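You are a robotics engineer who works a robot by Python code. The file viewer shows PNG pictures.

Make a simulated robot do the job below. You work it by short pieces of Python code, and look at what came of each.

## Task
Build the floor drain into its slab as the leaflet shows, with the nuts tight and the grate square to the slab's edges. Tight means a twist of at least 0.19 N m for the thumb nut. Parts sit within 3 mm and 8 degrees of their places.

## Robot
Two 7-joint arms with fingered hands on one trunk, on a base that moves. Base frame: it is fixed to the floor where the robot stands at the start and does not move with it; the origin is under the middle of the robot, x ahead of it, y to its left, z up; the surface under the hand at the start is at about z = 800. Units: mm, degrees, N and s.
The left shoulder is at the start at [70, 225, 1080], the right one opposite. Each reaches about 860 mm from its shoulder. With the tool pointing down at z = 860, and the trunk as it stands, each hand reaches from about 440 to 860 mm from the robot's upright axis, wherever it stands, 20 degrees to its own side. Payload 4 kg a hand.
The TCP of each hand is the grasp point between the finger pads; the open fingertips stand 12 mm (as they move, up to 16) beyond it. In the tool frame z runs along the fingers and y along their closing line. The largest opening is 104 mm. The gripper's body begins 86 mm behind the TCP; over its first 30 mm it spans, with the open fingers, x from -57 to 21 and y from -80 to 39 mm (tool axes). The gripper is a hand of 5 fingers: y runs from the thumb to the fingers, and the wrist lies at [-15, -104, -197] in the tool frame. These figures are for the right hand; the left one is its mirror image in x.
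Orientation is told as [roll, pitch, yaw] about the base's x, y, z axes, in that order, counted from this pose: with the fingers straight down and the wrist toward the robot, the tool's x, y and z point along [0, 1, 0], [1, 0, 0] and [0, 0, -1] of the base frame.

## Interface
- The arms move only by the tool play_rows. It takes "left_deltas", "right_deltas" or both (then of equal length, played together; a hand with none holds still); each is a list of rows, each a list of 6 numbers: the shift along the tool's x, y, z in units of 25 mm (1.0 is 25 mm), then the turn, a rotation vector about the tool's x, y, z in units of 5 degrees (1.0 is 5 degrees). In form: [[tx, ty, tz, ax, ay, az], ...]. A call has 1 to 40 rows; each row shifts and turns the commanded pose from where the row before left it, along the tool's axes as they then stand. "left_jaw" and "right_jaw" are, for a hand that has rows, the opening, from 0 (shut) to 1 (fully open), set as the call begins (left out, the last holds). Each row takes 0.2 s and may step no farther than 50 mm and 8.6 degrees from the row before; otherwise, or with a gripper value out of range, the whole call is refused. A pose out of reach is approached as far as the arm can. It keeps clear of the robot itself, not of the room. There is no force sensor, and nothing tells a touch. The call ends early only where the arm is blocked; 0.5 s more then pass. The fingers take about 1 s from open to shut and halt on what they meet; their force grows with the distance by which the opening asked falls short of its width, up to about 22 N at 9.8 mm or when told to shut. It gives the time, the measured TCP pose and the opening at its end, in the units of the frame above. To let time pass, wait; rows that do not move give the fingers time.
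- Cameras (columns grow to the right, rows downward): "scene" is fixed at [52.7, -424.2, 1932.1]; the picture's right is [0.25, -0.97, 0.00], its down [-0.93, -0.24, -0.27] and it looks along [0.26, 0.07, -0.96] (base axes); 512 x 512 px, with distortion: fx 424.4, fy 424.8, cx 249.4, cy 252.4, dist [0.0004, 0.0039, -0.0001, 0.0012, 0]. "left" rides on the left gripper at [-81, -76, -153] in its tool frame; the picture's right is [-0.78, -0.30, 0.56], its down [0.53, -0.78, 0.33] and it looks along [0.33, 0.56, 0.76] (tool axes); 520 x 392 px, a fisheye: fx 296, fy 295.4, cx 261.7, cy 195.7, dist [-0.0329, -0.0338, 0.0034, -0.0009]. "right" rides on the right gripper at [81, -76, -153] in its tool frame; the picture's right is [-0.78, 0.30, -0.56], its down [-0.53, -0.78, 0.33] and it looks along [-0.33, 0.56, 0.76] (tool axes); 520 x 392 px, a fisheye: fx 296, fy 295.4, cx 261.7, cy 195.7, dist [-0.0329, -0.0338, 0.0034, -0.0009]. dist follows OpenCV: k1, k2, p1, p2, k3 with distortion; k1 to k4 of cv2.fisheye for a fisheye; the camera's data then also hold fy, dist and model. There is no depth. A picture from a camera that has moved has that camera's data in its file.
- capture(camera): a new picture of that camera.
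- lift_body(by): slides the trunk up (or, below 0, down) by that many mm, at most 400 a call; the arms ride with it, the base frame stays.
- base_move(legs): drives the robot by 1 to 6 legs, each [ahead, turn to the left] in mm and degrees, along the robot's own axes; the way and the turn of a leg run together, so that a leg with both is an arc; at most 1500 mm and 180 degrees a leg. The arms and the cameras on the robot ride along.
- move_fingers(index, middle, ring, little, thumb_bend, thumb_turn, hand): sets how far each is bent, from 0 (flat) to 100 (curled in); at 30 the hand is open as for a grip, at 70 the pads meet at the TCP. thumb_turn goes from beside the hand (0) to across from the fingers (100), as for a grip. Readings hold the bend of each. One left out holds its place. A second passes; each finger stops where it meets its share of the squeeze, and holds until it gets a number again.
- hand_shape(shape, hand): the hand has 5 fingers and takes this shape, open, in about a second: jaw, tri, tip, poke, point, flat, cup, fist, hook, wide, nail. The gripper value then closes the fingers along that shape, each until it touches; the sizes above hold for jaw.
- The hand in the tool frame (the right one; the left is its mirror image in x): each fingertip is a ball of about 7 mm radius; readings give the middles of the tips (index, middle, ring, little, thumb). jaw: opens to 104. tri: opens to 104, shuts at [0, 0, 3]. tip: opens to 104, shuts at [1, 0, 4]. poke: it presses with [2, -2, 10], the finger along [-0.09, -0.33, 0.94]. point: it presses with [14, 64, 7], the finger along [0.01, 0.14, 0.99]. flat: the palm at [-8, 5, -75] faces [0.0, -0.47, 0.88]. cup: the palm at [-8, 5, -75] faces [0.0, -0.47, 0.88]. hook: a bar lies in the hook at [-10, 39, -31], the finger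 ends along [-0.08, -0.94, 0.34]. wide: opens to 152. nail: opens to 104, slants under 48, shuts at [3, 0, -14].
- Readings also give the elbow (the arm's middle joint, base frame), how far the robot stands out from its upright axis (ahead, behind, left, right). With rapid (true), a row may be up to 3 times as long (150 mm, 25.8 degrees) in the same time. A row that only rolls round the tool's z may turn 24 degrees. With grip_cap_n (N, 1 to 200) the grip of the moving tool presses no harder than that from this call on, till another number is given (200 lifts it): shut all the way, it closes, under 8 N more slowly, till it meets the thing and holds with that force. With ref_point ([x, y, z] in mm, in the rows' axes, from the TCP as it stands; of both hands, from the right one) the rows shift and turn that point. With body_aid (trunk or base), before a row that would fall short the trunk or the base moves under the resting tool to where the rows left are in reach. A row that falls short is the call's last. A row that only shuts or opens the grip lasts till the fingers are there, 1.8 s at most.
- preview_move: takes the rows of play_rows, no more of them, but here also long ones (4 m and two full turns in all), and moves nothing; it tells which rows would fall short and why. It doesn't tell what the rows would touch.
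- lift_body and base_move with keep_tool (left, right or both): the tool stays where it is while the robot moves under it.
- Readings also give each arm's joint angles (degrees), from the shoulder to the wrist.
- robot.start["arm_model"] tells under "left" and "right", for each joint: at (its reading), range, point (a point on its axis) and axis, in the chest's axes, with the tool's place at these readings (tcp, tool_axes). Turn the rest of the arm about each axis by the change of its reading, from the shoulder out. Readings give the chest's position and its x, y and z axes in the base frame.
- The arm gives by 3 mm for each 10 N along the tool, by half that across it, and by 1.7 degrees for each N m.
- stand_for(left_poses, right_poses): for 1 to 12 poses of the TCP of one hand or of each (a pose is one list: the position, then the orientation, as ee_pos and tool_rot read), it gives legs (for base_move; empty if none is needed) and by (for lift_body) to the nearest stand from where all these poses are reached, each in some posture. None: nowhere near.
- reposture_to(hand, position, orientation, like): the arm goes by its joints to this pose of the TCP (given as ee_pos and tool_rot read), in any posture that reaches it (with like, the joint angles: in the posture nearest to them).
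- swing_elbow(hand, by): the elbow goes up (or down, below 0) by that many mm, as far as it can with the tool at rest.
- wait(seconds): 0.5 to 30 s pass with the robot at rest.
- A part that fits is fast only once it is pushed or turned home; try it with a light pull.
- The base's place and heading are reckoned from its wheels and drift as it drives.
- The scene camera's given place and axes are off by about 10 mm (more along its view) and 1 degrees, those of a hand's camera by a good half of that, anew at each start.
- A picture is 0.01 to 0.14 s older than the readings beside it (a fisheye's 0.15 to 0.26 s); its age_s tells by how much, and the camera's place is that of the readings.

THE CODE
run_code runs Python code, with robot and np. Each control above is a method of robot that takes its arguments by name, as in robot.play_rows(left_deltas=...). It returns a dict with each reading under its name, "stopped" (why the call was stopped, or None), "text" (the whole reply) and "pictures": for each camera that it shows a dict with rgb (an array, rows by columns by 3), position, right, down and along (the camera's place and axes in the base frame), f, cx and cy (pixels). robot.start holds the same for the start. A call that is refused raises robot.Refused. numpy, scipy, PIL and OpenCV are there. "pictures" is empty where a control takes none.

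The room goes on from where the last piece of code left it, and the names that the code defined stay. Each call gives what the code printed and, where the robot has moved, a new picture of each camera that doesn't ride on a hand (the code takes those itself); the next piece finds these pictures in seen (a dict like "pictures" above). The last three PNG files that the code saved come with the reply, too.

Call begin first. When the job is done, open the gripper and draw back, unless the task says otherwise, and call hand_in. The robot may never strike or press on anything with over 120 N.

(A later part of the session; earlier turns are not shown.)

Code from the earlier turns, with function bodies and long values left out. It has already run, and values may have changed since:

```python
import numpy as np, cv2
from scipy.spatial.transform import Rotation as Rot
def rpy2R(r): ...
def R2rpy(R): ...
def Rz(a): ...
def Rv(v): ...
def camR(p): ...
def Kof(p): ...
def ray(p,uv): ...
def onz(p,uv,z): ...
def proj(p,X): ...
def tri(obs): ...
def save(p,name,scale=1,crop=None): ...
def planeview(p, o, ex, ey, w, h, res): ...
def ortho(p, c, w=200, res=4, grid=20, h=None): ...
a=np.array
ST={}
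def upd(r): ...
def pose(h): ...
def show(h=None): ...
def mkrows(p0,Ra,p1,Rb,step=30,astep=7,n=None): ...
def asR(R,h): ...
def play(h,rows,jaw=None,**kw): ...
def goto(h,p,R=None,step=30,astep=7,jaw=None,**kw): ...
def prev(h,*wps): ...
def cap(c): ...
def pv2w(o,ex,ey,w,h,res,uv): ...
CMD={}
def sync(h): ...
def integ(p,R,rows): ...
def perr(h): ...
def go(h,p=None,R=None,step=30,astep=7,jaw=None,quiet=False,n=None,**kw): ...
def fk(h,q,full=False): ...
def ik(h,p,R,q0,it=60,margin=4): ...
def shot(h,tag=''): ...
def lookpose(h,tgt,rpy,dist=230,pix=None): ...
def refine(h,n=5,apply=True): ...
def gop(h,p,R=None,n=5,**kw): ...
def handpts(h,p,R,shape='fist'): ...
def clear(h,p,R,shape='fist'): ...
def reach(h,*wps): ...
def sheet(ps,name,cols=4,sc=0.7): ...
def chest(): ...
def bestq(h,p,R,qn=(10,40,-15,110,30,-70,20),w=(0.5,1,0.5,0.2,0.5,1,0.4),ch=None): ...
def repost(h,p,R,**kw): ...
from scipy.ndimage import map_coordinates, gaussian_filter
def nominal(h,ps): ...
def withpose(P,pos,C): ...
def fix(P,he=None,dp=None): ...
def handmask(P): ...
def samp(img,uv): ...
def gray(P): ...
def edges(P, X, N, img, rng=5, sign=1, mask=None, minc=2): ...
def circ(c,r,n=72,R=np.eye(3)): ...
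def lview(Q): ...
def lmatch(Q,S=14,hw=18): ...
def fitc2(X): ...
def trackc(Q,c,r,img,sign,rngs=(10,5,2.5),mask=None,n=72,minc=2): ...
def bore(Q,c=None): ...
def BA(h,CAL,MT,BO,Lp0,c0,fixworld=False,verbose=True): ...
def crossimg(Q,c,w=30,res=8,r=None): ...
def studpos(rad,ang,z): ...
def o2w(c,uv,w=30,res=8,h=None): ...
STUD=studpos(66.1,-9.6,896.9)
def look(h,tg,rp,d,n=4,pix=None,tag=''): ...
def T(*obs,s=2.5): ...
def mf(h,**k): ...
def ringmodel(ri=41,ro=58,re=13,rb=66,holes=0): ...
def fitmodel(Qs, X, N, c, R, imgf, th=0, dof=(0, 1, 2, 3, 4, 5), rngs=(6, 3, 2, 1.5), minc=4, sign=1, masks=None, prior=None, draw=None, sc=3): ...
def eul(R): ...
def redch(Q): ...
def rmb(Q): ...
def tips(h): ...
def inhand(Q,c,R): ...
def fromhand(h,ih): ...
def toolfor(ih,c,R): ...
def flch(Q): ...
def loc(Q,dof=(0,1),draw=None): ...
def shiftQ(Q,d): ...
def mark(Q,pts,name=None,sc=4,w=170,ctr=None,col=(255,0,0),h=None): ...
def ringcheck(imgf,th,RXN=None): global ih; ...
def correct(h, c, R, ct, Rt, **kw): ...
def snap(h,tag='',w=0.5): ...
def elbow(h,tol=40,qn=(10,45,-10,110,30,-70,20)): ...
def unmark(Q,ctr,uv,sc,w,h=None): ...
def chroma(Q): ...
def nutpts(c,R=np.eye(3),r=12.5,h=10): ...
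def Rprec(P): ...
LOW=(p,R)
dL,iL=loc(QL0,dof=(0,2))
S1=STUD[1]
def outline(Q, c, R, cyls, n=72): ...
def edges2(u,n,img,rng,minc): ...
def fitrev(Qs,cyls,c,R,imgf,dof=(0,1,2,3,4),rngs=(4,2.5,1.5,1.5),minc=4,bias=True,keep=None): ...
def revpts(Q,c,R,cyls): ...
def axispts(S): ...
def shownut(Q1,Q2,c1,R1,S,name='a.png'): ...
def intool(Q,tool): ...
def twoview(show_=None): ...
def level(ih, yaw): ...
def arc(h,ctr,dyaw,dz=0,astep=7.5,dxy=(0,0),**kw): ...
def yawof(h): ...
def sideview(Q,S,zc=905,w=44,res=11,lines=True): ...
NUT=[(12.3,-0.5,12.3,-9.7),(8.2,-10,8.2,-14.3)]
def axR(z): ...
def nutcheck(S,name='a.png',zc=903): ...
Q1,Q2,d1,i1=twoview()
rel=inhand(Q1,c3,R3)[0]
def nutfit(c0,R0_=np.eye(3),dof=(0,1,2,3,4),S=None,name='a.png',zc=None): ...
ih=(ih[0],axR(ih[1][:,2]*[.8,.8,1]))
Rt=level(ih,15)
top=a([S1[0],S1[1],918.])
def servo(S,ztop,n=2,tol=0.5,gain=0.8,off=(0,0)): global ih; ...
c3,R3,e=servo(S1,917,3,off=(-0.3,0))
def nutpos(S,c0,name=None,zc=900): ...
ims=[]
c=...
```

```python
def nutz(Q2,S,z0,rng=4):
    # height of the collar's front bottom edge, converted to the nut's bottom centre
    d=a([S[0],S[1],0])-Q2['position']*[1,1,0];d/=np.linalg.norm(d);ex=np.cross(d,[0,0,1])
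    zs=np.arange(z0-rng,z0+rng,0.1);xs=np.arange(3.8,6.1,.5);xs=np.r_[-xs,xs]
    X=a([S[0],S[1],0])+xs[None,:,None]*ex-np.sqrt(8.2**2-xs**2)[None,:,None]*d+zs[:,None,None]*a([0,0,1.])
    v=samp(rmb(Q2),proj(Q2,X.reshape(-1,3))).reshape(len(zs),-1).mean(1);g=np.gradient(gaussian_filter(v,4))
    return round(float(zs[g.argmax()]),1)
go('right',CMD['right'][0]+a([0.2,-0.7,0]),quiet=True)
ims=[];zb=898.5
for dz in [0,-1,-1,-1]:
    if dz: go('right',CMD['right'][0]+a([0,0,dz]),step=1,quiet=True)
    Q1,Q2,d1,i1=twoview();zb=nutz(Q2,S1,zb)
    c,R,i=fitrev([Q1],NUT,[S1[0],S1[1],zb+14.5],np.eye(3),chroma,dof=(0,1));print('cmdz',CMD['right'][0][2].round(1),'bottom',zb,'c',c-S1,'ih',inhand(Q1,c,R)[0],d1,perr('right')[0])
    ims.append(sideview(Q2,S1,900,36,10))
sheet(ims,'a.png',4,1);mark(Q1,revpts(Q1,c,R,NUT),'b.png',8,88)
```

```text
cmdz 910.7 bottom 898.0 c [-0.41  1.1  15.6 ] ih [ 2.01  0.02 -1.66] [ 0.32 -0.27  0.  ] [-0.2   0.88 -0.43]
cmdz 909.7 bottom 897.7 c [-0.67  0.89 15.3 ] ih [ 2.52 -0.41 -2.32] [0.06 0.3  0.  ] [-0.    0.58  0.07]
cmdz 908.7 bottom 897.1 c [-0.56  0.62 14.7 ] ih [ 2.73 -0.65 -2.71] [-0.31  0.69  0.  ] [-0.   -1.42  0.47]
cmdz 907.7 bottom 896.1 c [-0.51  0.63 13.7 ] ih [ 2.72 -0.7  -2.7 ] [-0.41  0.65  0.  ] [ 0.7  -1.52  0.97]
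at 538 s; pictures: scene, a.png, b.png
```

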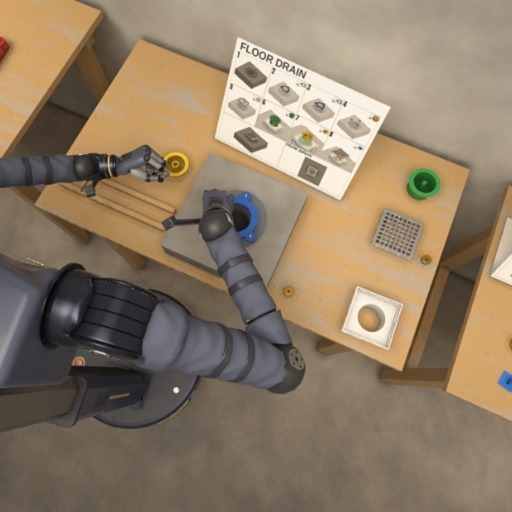

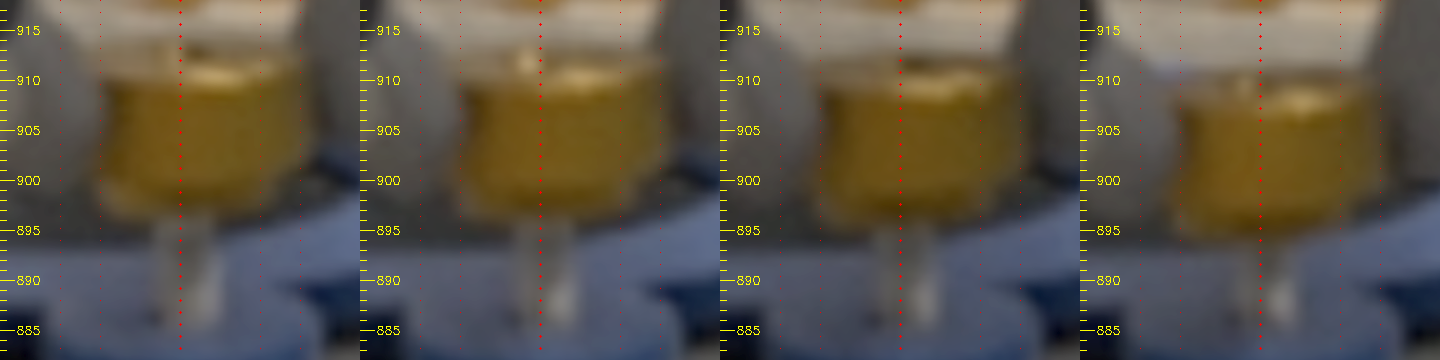

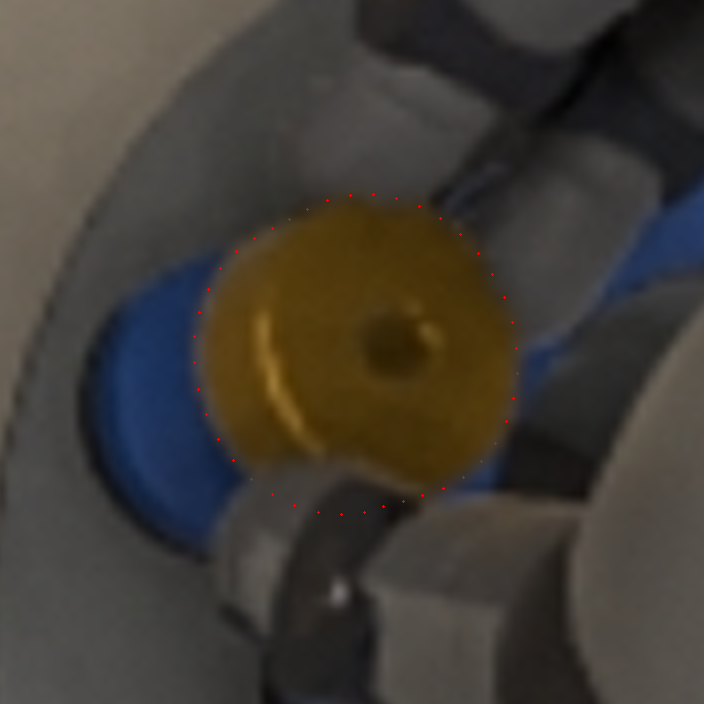

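```python
ims=[]
def probe(S,zb):
    Q1,Q2,d1,i1=twoview();zb=nutz(Q2,S,zb,3)
    c,R,i=fitrev([Q1],NUT,[S[0],S[1],zb+14.5],np.eye(3),chroma,dof=(0,1));print('yaw',round(yawof('right')),'cmdz',CMD['right'][0][2].round(1),'bottom',zb,'c',(c-S)[:2],'ih',inhand(Q1,c,R)[0],'d1',d1[:2],'perr',perr('right')[0],'w',ST['right_grip_width'])
    return zb,Q1,Q2,c
for dz in [-1,-1,-1,-1]:
    go('right',CMD['right'][0]+a([0,0,dz]),step=1,quiet=True)
    z0=zb;zb,Q1,Q2,c=probe(S1,zb);ims.append(sideview(Q2,S1,898,36,10))
    if z0-zb<0.35: break
sheet(ims,'a.png',4,1)
```

```text
yaw 15 cmdz 906.7 bottom 895.2 c [-1.47  0.76] ih [ 2.58 -0.76 -2.81] d1 [0.54 0.38] perr [-1.5  -0.82  0.77] w 16.0
yaw 15 cmdz 905.7 bottom 894.0 c [-1.23  0.7 ] ih [ 2.49 -0.73 -2.62] d1 [0.34 0.36] perr [-0.5   0.08 -0.53] w 16.0
yaw 15 cmdz 904.7 bottom 893.8 c [-1.95  0.23] ih [ 2.85 -0.88 -3.39] d1 [0.86 1.1 ] perr [ 0.3  -0.52 -0.13] w 16.0
at 541 s; pictures: scene, a.png
```

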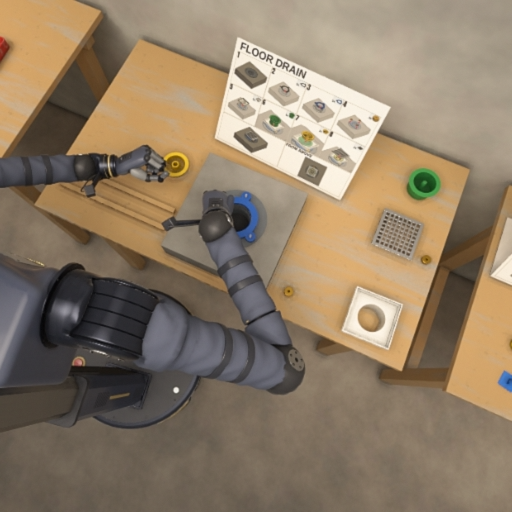

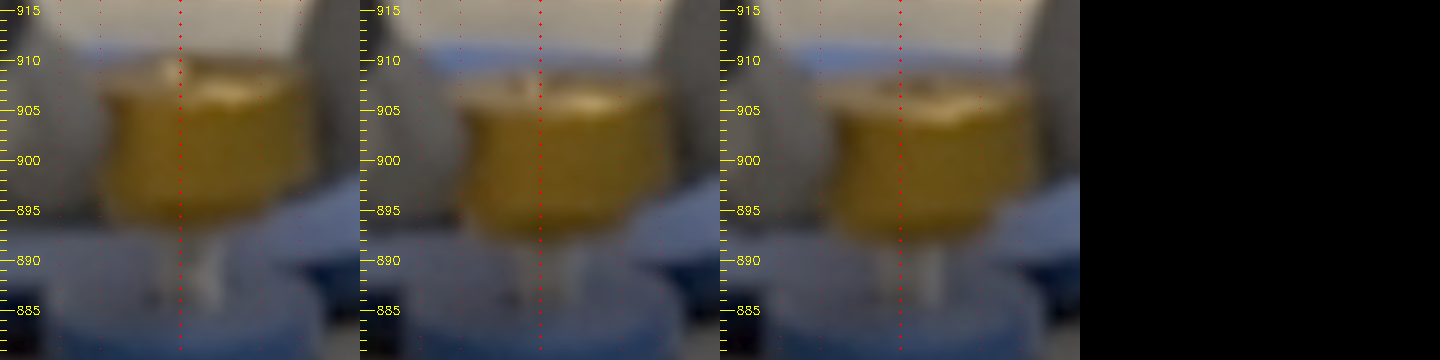

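```python
go('right',CMD['right'][0]+a([1,-0.3,0]),quiet=True)
go('right',jaw=0.36,n=4,quiet=True)
upd(robot.wait(seconds=1));Q1,Q2,d1,i1=twoview();zb=nutz(Q2,S1,891,4);print(zb)
c3,R3,i3=fitrev([Q1,Q2],NUT,[S1[0],S1[1],zb+14.5],np.eye(3),chroma);print(c3-S1*[1,1,0],np.degrees(R3[:2,2]),i3)
sheet([mark(Q1,revpts(Q1,c3,R3,NUT),None,8,88),sideview(Q2,S1,895,44,16)],'a.png',2,1)
```

```text
890.3
[ -1.3    0.62 904.8 ] [-2.36  1.79] {'n': [77, 100], 'inl': 150, 'mad': 0.22, 'b': array([ 0.12, -0.14])}
at 544 s; pictures: scene, a.png
```

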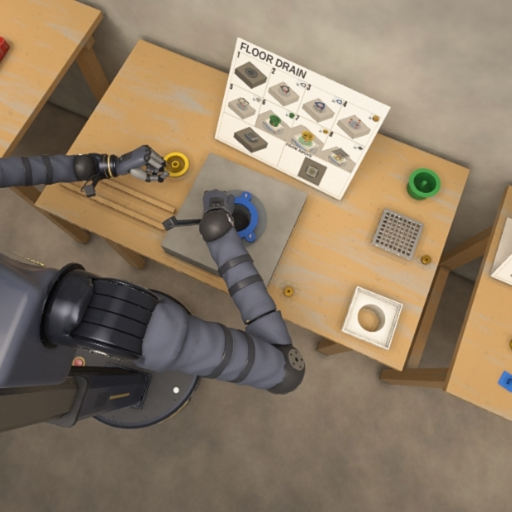

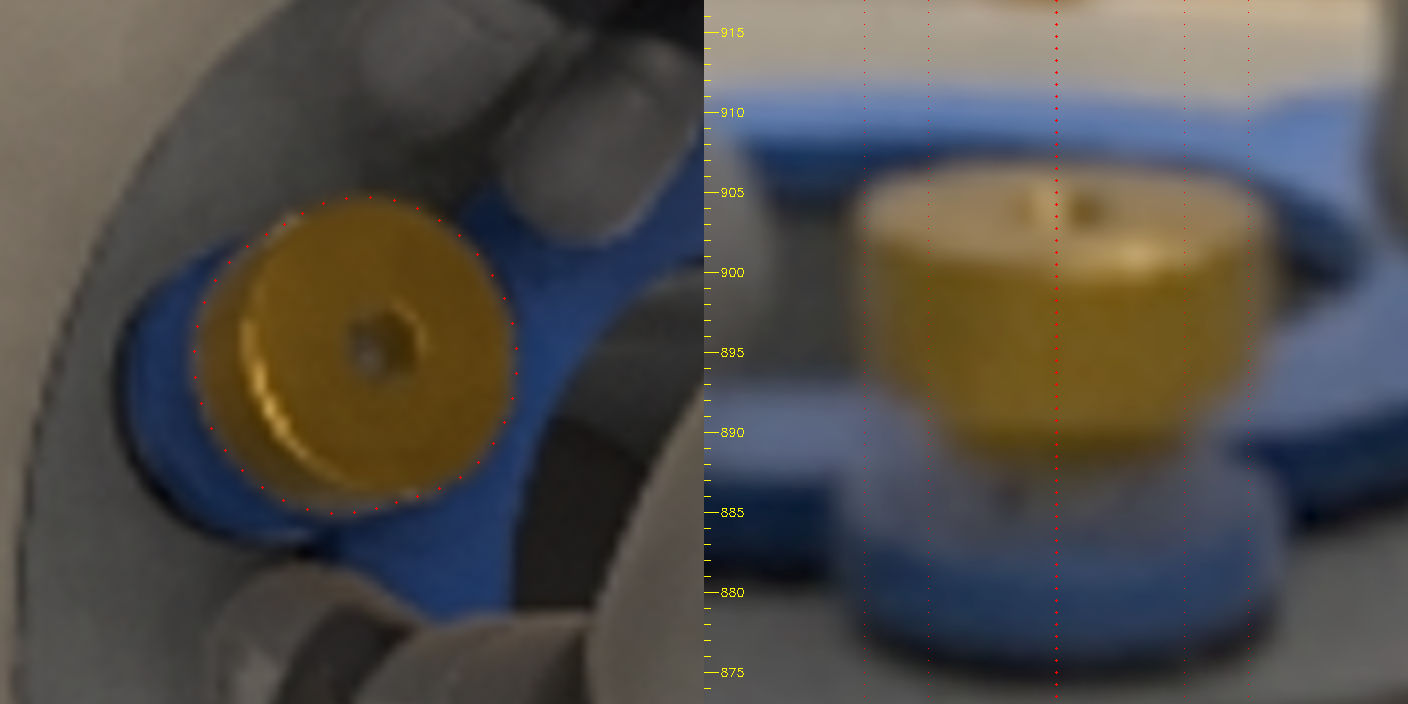

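```python
def nuttop(Q2,S,z0,rng=3):
    # height from the far top rim against the background is unreliable; use whole-silhouette fit in z only
    c,R,i=fitrev([Q2],NUT,[S[0]-0.5,S[1],z0],np.eye(3),chroma,dof=(0,2),rngs=(2.5,1.5,1.5));return c[2],i
def centre(S,ztop,tgt=(0,-0.5),it=2,tol=0.6):
    for k in range(it+1):
        Q1=snap('right');c,R,i=fitrev([Q1],NUT,[S[0],S[1],ztop],np.eye(3),chroma,dof=(0,1),rngs=(5,2.5,1.5))
        rel=inhand(Q1,c,R)[0];e=rel[:2]-a(tgt)
        if i['inl']<30 or np.linalg.norm(e)>6: print('bad fit',c-S,i);mark(Q1,revpts(Q1,c,R,NUT),'bad.png',8,88);raise RuntimeError
        if np.linalg.norm(e)<tol or k==it: break
        go('right',CMD['right'][0]+CMD['right'][1]@a([e[0],e[1],0])*0.9,quiet=True)
    return c,rel
def yawerr(n=1):
    P=cap('right');P['h']='right';return np.degrees(Rot.from_matrix(Rprec(P)@CMD['right'][1].T).as_rotvec())
def stroke(S,ztop,y0=110,y1=-40,grip=0.12,dz=-0.6,hz=-0.7,astep=7.5):
    arc('right',S,y0-yawof('right'))
    Rt=rpy2R([0,0,y0]);p=a([S[0],S[1],ztop])-Rt@a([0,-0.5,hz])
    go('right',p,Rt,quiet=True);c,rel=centre(S,ztop)
    go('right',jaw=grip,n=4,quiet=True);w=ST['right_grip_width'];ft=a(ST['right_fingertips'])[[0,1,4]]
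    arc('right',c,y1-y0,dz,astep);upd(robot.wait(seconds=0.5));e1=yawerr();pe=perr('right')[0];ft2=a(ST['right_fingertips'])[[0,1,4]]
    Q1=snap('right',w=0);Q2=shiftQ(snap('left',w=0),dL);ims=[mark(Q1,[c],None,4,90),sideview(Q2,S,895,45,8)]
    go('right',jaw=0.36,n=3,quiet=True);upd(robot.wait(seconds=0.5));e2=yawerr()
    Q2=shiftQ(snap('left',w=0),dL);z,i=nuttop(Q2,S,ztop-0.4);ims.append(sideview(Q2,S,895,45,8))
    print('c',(c-S)[:2],'w',w,'twist',(e1-e2).round(2),'perr',pe,'top %.2f'%z,i['inl'],'q',ST['right_joint angles'],'\n    tips',ft.ravel(),ft2.ravel())
    return z,ims
zt,i=nuttop(Q2,S1,904.5);print(zt,i)
go('right',R=rpy2R([0,0,15]),quiet=True);refine('right',3)
zt,ims=stroke(S1,zt);sheet(ims,'a.png',3,1)
```

```text
904.7787065106099 {'n': [95], 'inl': 79, 'mad': 0.17, 'b': array([0.2])}
c [-0.05 -1.38] w 16.3 twist [-0.    0.03  0.02] perr [ 0.53  0.43 -0.28] top 904.40 81 q [-4.4, 25.2, -25.8, 124.7, -14.7, -96.1, 68.9] 
    tips [  9.7  14.8   4.7  -9.6  15.    3.9  -0.6 -16.8   3.2] [  9.1  13.5   3.7  -8.5  13.3   2.4  -1.1 -17.5   1.8]
at 564 s; pictures: scene, a.png
```

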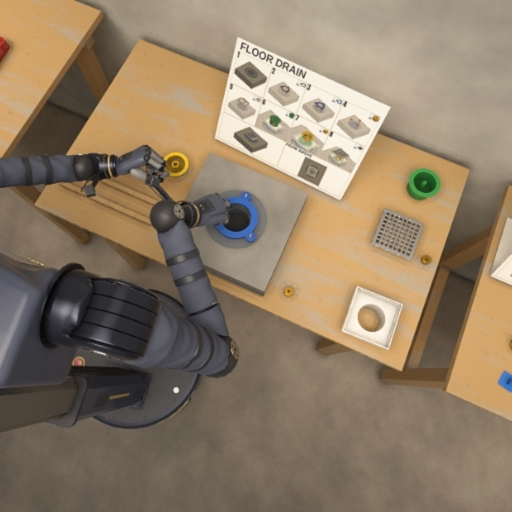

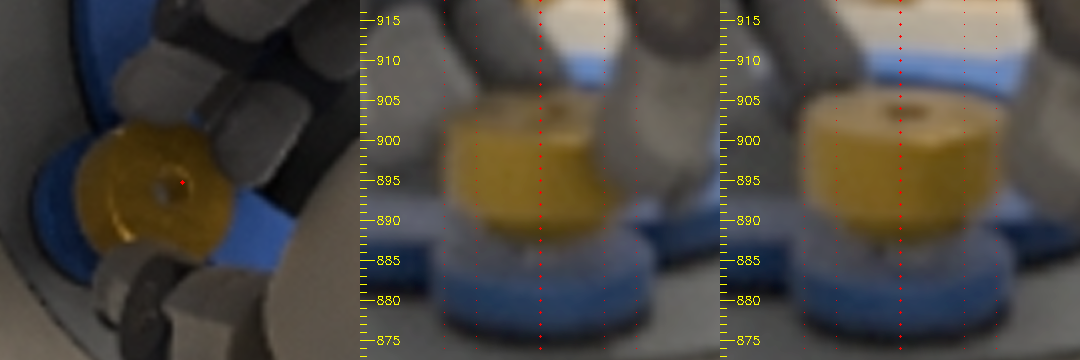

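```python
allims=[]
for k in range(4):
    zt,ims=stroke(S1,zt,hz=-1.2);allims+=ims
sheet([allims[j] for j in (0,3,6,9,1,4,7,10,2,5,8,11)],'a.png',4,1)
```

```text
c [-0.14 -2.5 ] w 18.6 twist [ 0.33 -0.29 -0.05] perr [-0.56  3.12  0.5 ] top 904.06 86 q [-2.9, 28.8, -28.0, 124.9, -11.7, -96.5, 72.1] 
    tips [  9.   14.4   2.8 -10.8  14.4   3.   -0.6 -15.7   1.6] [  8.9  13.9   4.   -7.3  15.3   2.9  -1.1 -16.8   2.6]
c [-0.8 -1.6] w 19.5 twist [ 0.15 -0.12 -0.08] perr [0.61 3.39 1.34] top 903.82 81 q [-1.9, 30.1, -30.1, 124.9, -11.2, -97.2, 74.6] 
    tips [  8.5  16.    3.   -9.1  16.7   4.3   0.3 -14.8   1.7] [  8.3  14.5   2.3  -8.8  15.5   3.3  -0.6 -15.2   2.1]
c [ 0.49 -3.04] w 18.2 twist [ 0.29 -0.35  0.03] perr [-1.17  2.92  4.08] top 903.49 84 q [0.6, 33.2, -32.9, 124.6, -8.5, -97.9, 77.8] 
    tips [  8.7  13.4   4.3  -9.   16.1   3.8   0.5 -16.7   1.5] [  9.2  11.8   2.9  -8.9  14.4   4.3  -1.2 -19.    3. ]
c [-0.48 -1.27] w 18.8 twist [ 0.16 -0.32 -0.26] perr [-2.24 -1.34  4.91] top 903.23 86 q [2.2, 35.5, -35.9, 125.1, -7.3, -98.6, 81.2] 
    tips [  9.1  14.4   2.7  -8.3  16.3   4.   -0.3 -15.    1.6] [  8.8  13.8   2.4  -8.9  13.    1.8  -2.4 -13.    1.9]
at 629 s; pictures: scene, a.png
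```

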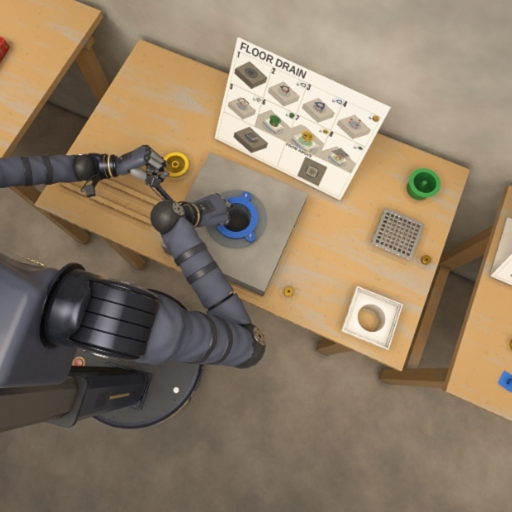

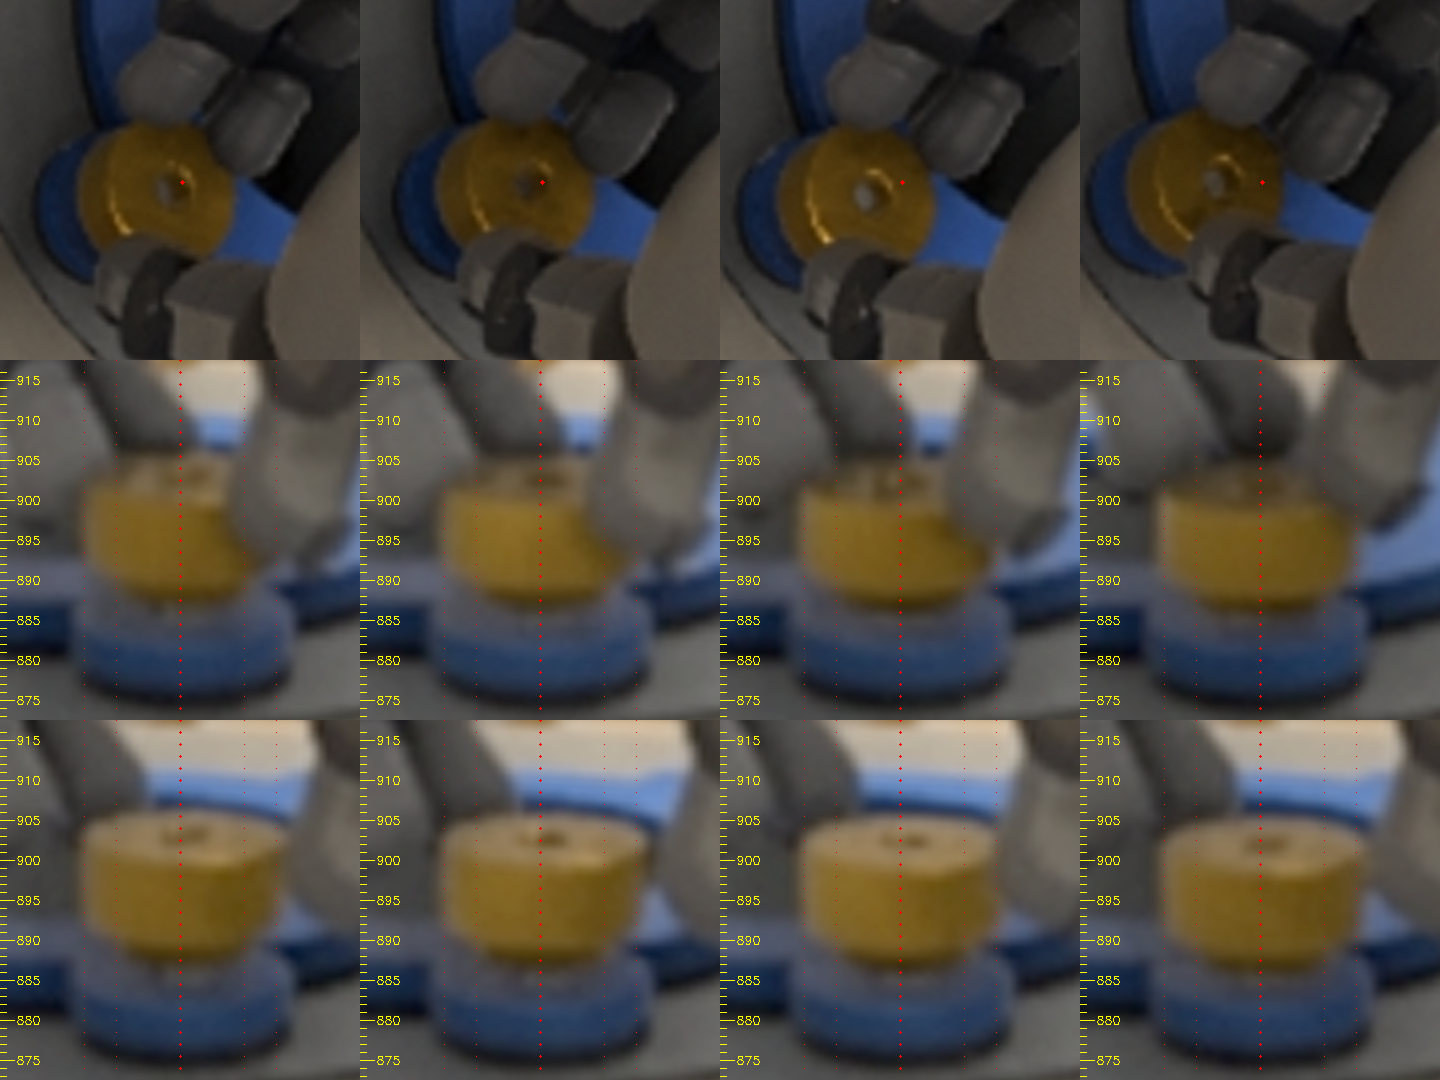

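```python
def stroke(S,ztop,y0=110,y1=-40,grip=0.12,dz=-0.5,hz=-1.7,astep=7.5,verbose=True):
    arc('right',S,y0-yawof('right'))
    Rt=rpy2R([0,0,y0]);p=a([S[0],S[1],ztop])-Rt@a([0,-0.5,hz])
    e0=refine('right',4)[0];go('right',p,Rt,quiet=True);c,rel=centre(S,ztop)
    go('right',jaw=grip,n=4,quiet=True);w=ST['right_grip_width'];ft=a(ST['right_fingertips'])[[0,1,4]];pe0=perr('right')[0]
    arc('right',c,y1-y0,dz,astep);upd(robot.wait(seconds=0.5));e1=yawerr();pe=perr('right')[0];ft2=a(ST['right_fingertips'])[[0,1,4]]
    Q1=snap('right',w=0);Q2=shiftQ(snap('left',w=0),dL);ims=[mark(Q1,[c],None,4,90),sideview(Q2,S,895,45,8)]
    go('right',jaw=0.36,n=3,quiet=True);upd(robot.wait(seconds=0.5));e2=yawerr()
    Q2=shiftQ(snap('left',w=0),dL);z,i=nuttop(Q2,S,ztop-0.3);ims.append(sideview(Q2,S,895,45,8))
    print('drift',e0,'c',(c-S)[:2],'w',w,'twist',(e1-e2).round(2),'perr',pe0,pe,'top %.2f'%z,i['inl'],'q',ST['right_joint angles'])
    return z,ims
def strokes(S,n,**kw):
    global zt
    allims=[]
    for k in range(n):
        zt,ims=stroke(S,zt,**kw);allims.append(ims)
    allims=allims[-4:];sheet([im[j] for j in range(3) for im in allims],'a.png',len(allims),1)
strokes(S1,4)
```

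```text
drift [-1.49  0.17  2.71] c [-0.56 -1.25] w 17.7 twist [-0.01 -0.21 -0.51] perr [-0.48 -0.01  0.57] [-0.    1.01  2.17] top 902.90 85 q [3.9, 37.1, -38.3, 124.6, -5.8, -98.5, 83.1]
drift [0.03 0.59 0.6 ] c [-0.43 -0.17] w 17.7 twist [ 0.14  0.05 -0.45] perr [-0.32 -0.21 -0.2 ] [0.45 0.28 0.7 ] top 902.51 73 q [5.9, 38.4, -40.9, 124.0, -4.7, -98.8, 85.4]
drift [ 0.27 -1.05  0.63] c [-0.6  -0.16] w 16.8 twist [-0.03  0.03 -0.32] perr [ 1.37 -0.45 -0.91] [-0.07  0.47  0.19] top 902.23 79 q [6.9, 40.2, -43.1, 124.7, -3.9, -98.3, 87.8]
drift [-0.58 -0.15  0.99] c [0.31 0.66] w 17.7 twist [ 0.15 -0.18 -0.07] perr [ 1.6  -0.46 -1.83] [-1.26  1.35 -0.33] top 901.85 79 q [10.1, 41.5, -46.4, 124.0, -1.8, -99.3, 90.2]
at 705 s; pictures: scene, a.png
```

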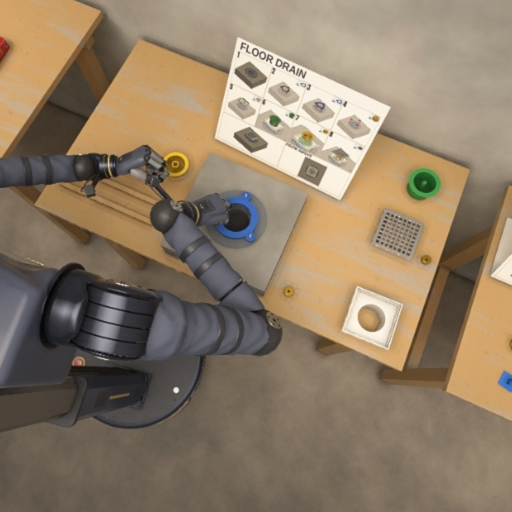

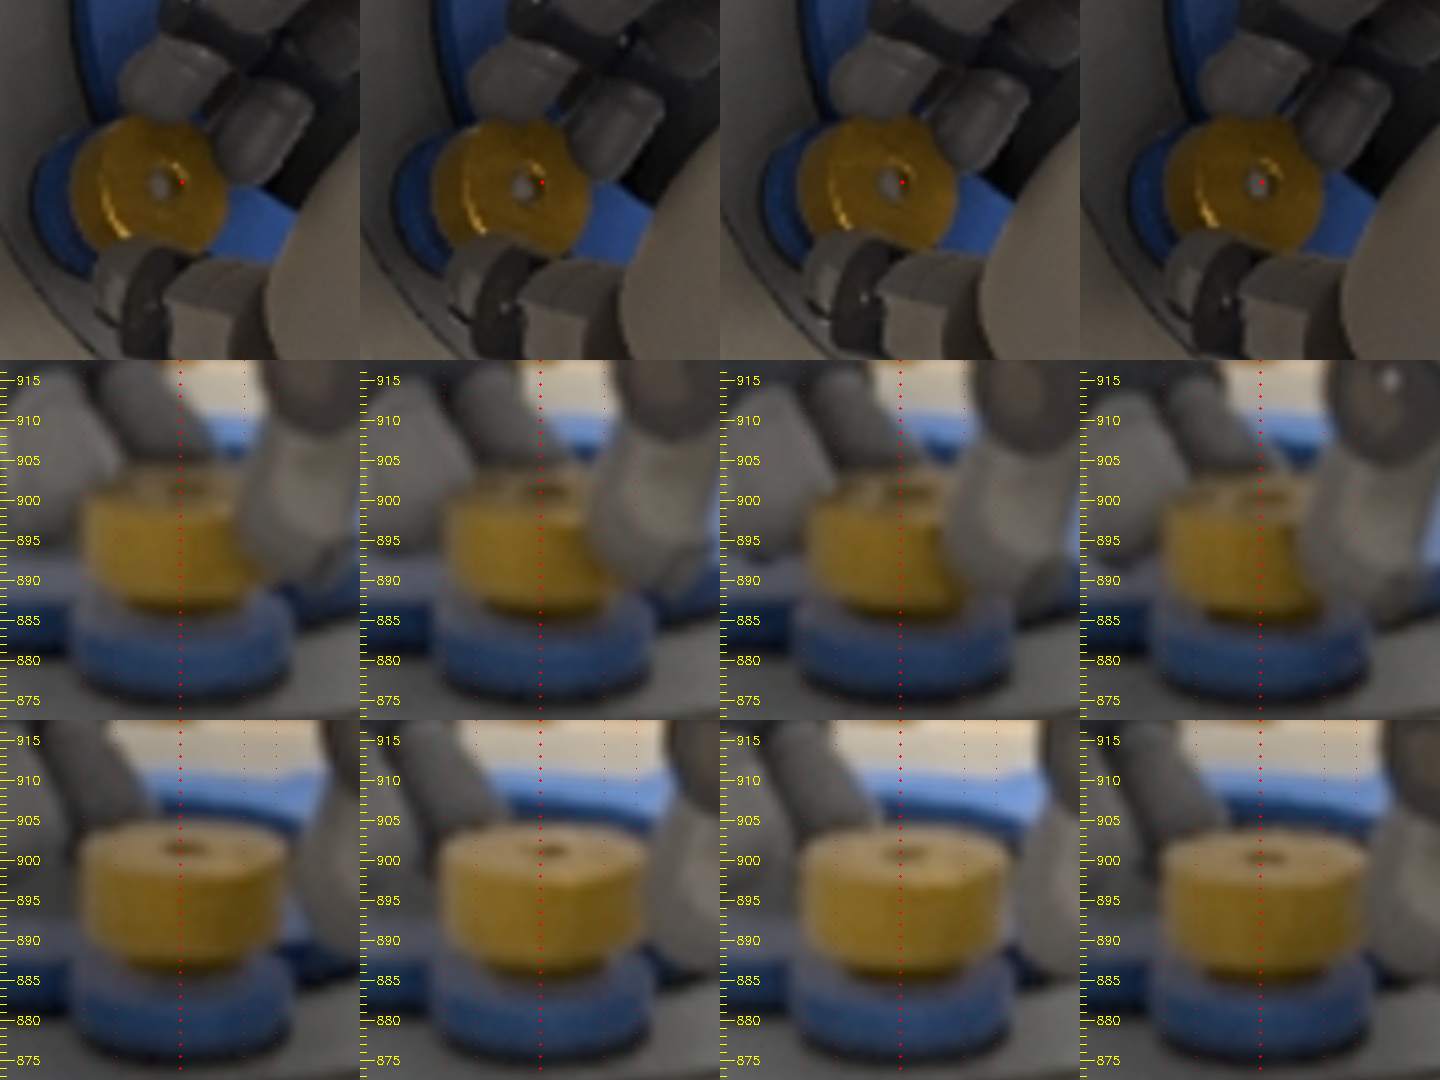

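```python
strokes(S1,4,hz=-1.0,dz=-0.3)
```

```text
drift [-0.55 -0.46 -0.53] c [-0.49 -1.19] w 17.5 twist [ 0.02  0.07 -0.15] perr [ 0.76 -0.19 -0.95] [-0.99 -0.05  1.45] top 901.41 73 q [11.9, 43.9, -49.0, 124.6, -0.1, -98.4, 92.8]
drift [ 0.02 -0.42  1.4 ] c [-0.61 -1.04] w 17.7 twist [-0.04  0.07  0.17] perr [1.09 0.89 0.29] [ 0.84 -1.14 -0.21] top 901.15 73 q [15.2, 45.6, -53.0, 124.3, 1.9, -98.1, 95.6]
drift [ 0.01 -0.47 -0.41] c [-0.15 -1.84] w 18.8 twist [ 0.35 -0.67  0.04] perr [-0.77  1.43 -0.45] [0.42 0.45 6.95] top 901.10 73 q [16.7, 46.5, -54.9, 124.3, 2.7, -98.5, 97.6]
drift [-0.62 -1.08 -0.12] c [-1.   -1.09] w 18.2 twist [ 0.33 -1.01 -0.18] perr [ 0.79  0.7  -0.6 ] [2.91 0.49 5.9 ] top 900.95 71 q [19.9, 47.9, -59.2, 124.5, 4.2, -98.1, 100.8]
at 782 s; pictures: scene, a.png
```

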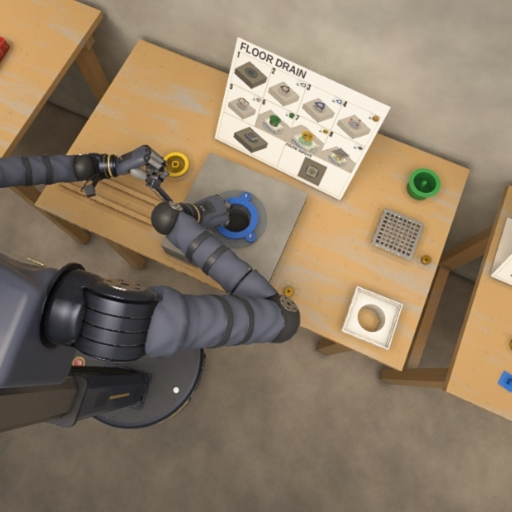

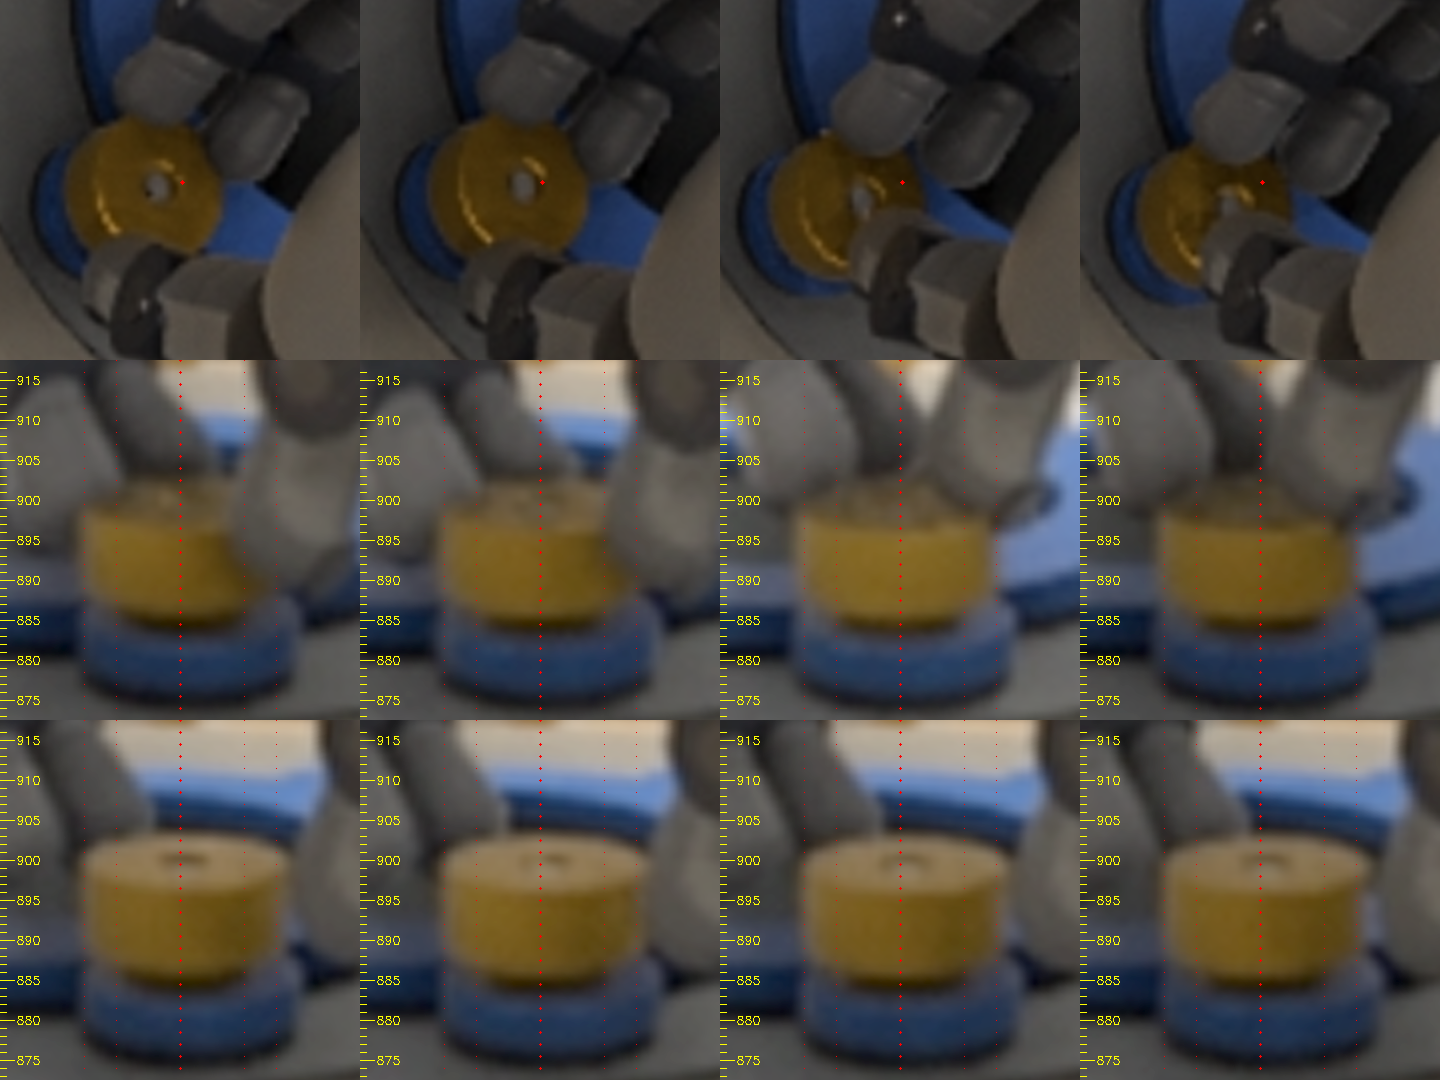

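```python
go('right',CMD['right'][0]+a([0,0,60]),quiet=True)
go('right',[380,-330,1000],[0,0,0],quiet=True)
print(repost('right',[330,-480,1000],[0,0,-5]));show('right')
for yw in (-30,-10,0,10): print(yw,bestq('right',[275,-480,814],rpy2R([0,0,yw])))
print(reach('right',([275,-485,900],[0,0,-10]),([275,-480,814],None)))
X=handpts('left',LOW[0]+a([0,-55,20]),LOW[1]);print(X[X[:,1]<-120].round())
```

```text
(array([-33.25,  34.8 ,  45.2 , 125.61,  53.39, -74.25,  -3.6 ]), np.float64(0.003445136358535873))
right [329.7, -480.0, 1001.0] [0.1, 0.2, -5.1] w 36.7 J [-33.9, 34.9, 45.2, 125.5, 53.5, -73.6, -3.4] elb [-67.7, -424.1, 1099.3] t 788.2
-30 (array([-42.6 ,  26.29,  22.74, 110.81,  17.53, -42.75,  29.58]), np.float64(0.0068173557907559535))
-10 (array([-31.7 ,  87.32, -39.2 , 106.46, -38.22, -29.3 , 132.22]), np.float64(0.020178710762284877))
0 (array([-26.72,  88.49, -44.73, 103.7 , -53.32, -23.27, 139.83]), np.float64(0.02456559997237609))
10 (array([-31.09,  88.79, -39.72, 100.67, 105.33,  17.84, -26.93]), np.float64(0.027647543408067236))
True
[[ 556. -146.  929.]
 [ 433. -129.  903.]
 [ 484. -171.  968.]]
at 788 s; pictures: scene
```

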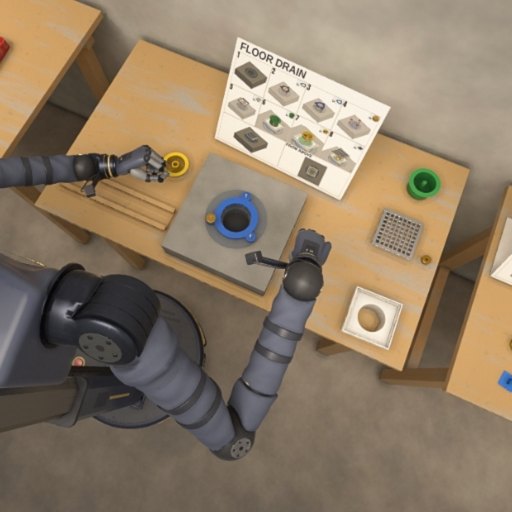

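```python
LOW2=(LOW[0]+a([0,-55,15]),LOW[1]);go('left',*LOW2,quiet=True);refine('left',5)
go('right',[275,-487,900],[0,0,-15],quiet=True);refine('right',4);show('right')
Q1=snap('right');save(Q1,'b.png',2)
c,R,i=fitrev([Q1],NUT,[277,-482,815],np.eye(3),chroma,dof=(0,1),rngs=(10,6,3,1.5));print(c,i);mark(Q1,revpts(Q1,c,R,NUT),'a.png',8,88)
QL0=snap('left');dL,iL=loc(QL0,dof=(0,2));print(dL,iL);Q2=shiftQ(QL0,dL);print(nuttop(Q2,S1,901))
sheet([sideview(Q2,S,892,40,12) for S in STUD],'c.png',3,1)
```

```text
right [274.1, -486.7, 899.8] [-0.3, -0.1, -14.7] w 36.7 J [-39.9, 19.9, 41.4, 120.4, 43.1, -58.8, -7.8] elb [-114.8, -351.4, 1083.0] t 797.1
[ 280.99 -487.82  815.  ] {'n': [77], 'inl': 74, 'mad': 0.12, 'b': array([-0.12])}
[ 0.77  0.   -0.88] {'n': 43, 'inl': 42, 'mad': 0.1}
(np.float64(900.4877229118551), {'n': [80], 'inl': 62, 'mad': 0.2, 'b': array([0.67])})
at 798 s; pictures: scene, b.png, a.png, c.png
```

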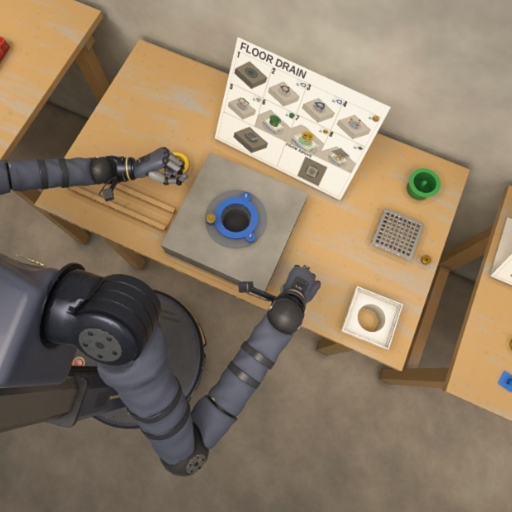

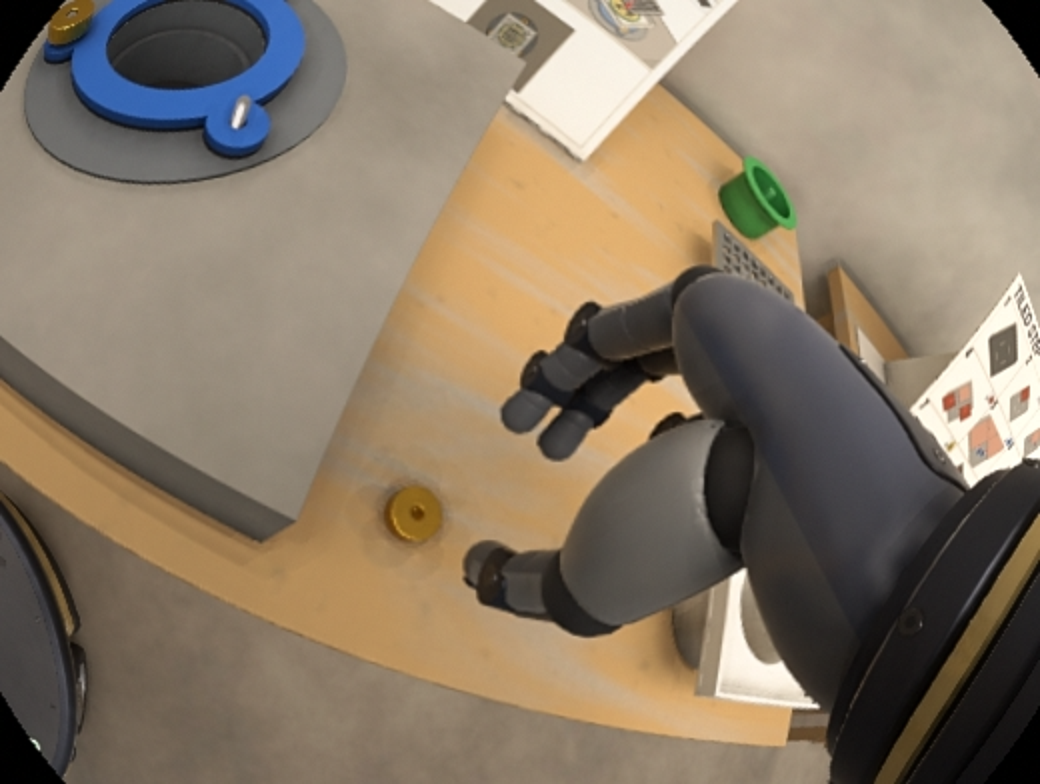

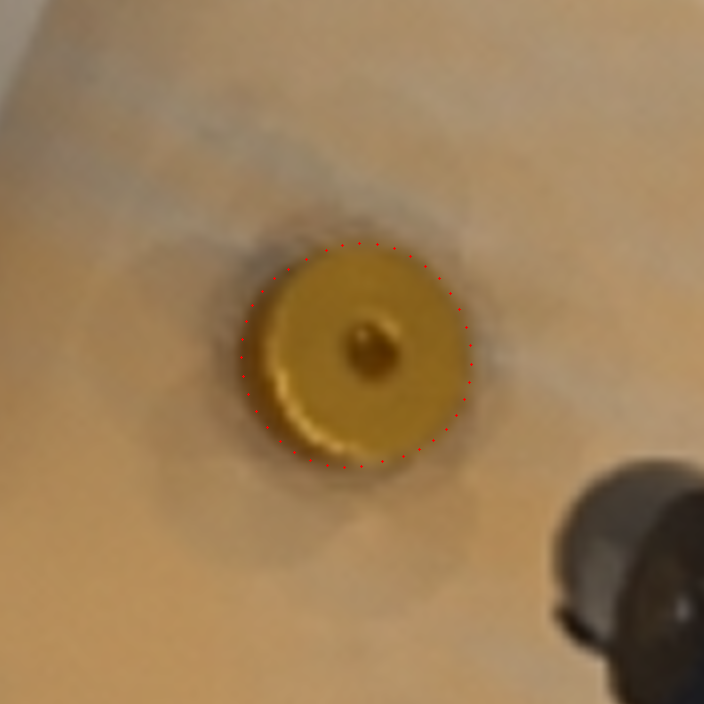

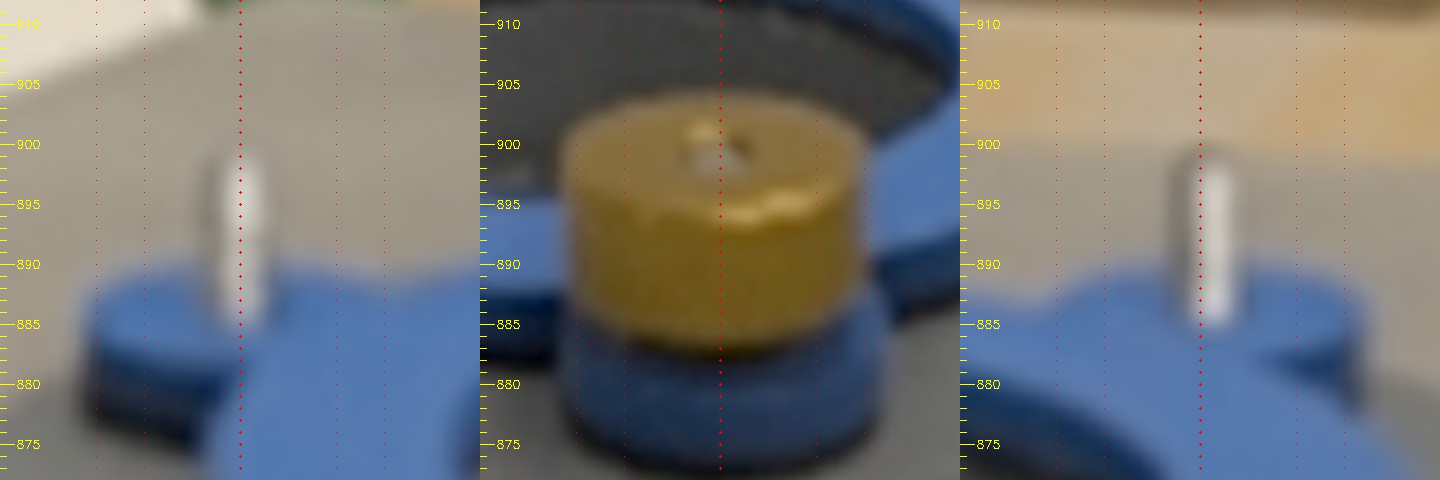

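```python
def picknut(c,yaw):
    Rt=rpy2R([0,0,yaw]);p=a(c)-Rt@a([0,-0.3,-1.8])
    go('right',p+a([0,0,14]),Rt,step=15,quiet=True);refine('right',5);go('right',p+a([0,0,14]),Rt,quiet=True)
    c,rel=centre(c,c[2],(0,-0.3),it=1)
    go('right',CMD['right'][0]*[1,1,0]+a([0,0,p[2]]),step=5,quiet=True)
    c,rel=centre(c,c[2],(0,-0.3),it=2,tol=0.5);print(c,rel,perr('right')[0]);show('right')
    go('right',jaw=0.25,n=3,quiet=True)
    go('right',jaw=0.14,n=4,quiet=True);print(ST['right_fingertips'],ST['right_grip_width'])
    Q1=snap('right',w=0);c,R,i=fitrev([Q1],NUT,c,np.eye(3),chroma,dof=(0,1));h=inhand(Q1,c,R);print(h[0],i)
    im=mark(Q1,revpts(Q1,c,R,NUT),None,8,88)
    go('right',CMD['right'][0]+a([0,0,20]),step=8,quiet=True)
    Q1=snap('right',w=0);c,R=fromhand('right',h);sheet([im,mark(Q1,revpts(Q1,c,R,NUT),None,8,88)],'a.png',2,1)
    return h
ih=picknut(c,-15)
```

```text
[ 280.96 -489.63  815.  ] [-0.51 -0.36 -1.8 ] [0.06 1.13 0.3 ]
right [281.5, -488.1, 813.5] [-0.3, -0.1, -15.2] w 36.7 J [-34.8, 16.8, 34.1, 106.2, 39.8, -47.5, -14.4] elb [-92.9, -329.4, 1062.5] t 808.5
[[7.9, 17.5, 3.8], [-9.7, 16.2, 4.0], [-24.6, -5.4, -64.1], [-36.3, -7.8, -69.0], [0.5, -16.4, 3.3]] 19.0
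[-0.78  1.68 -1.8 ] {'n': [68], 'inl': 64, 'mad': 0.15, 'b': array([-0.06])}
at 812 s; pictures: scene, a.png
```

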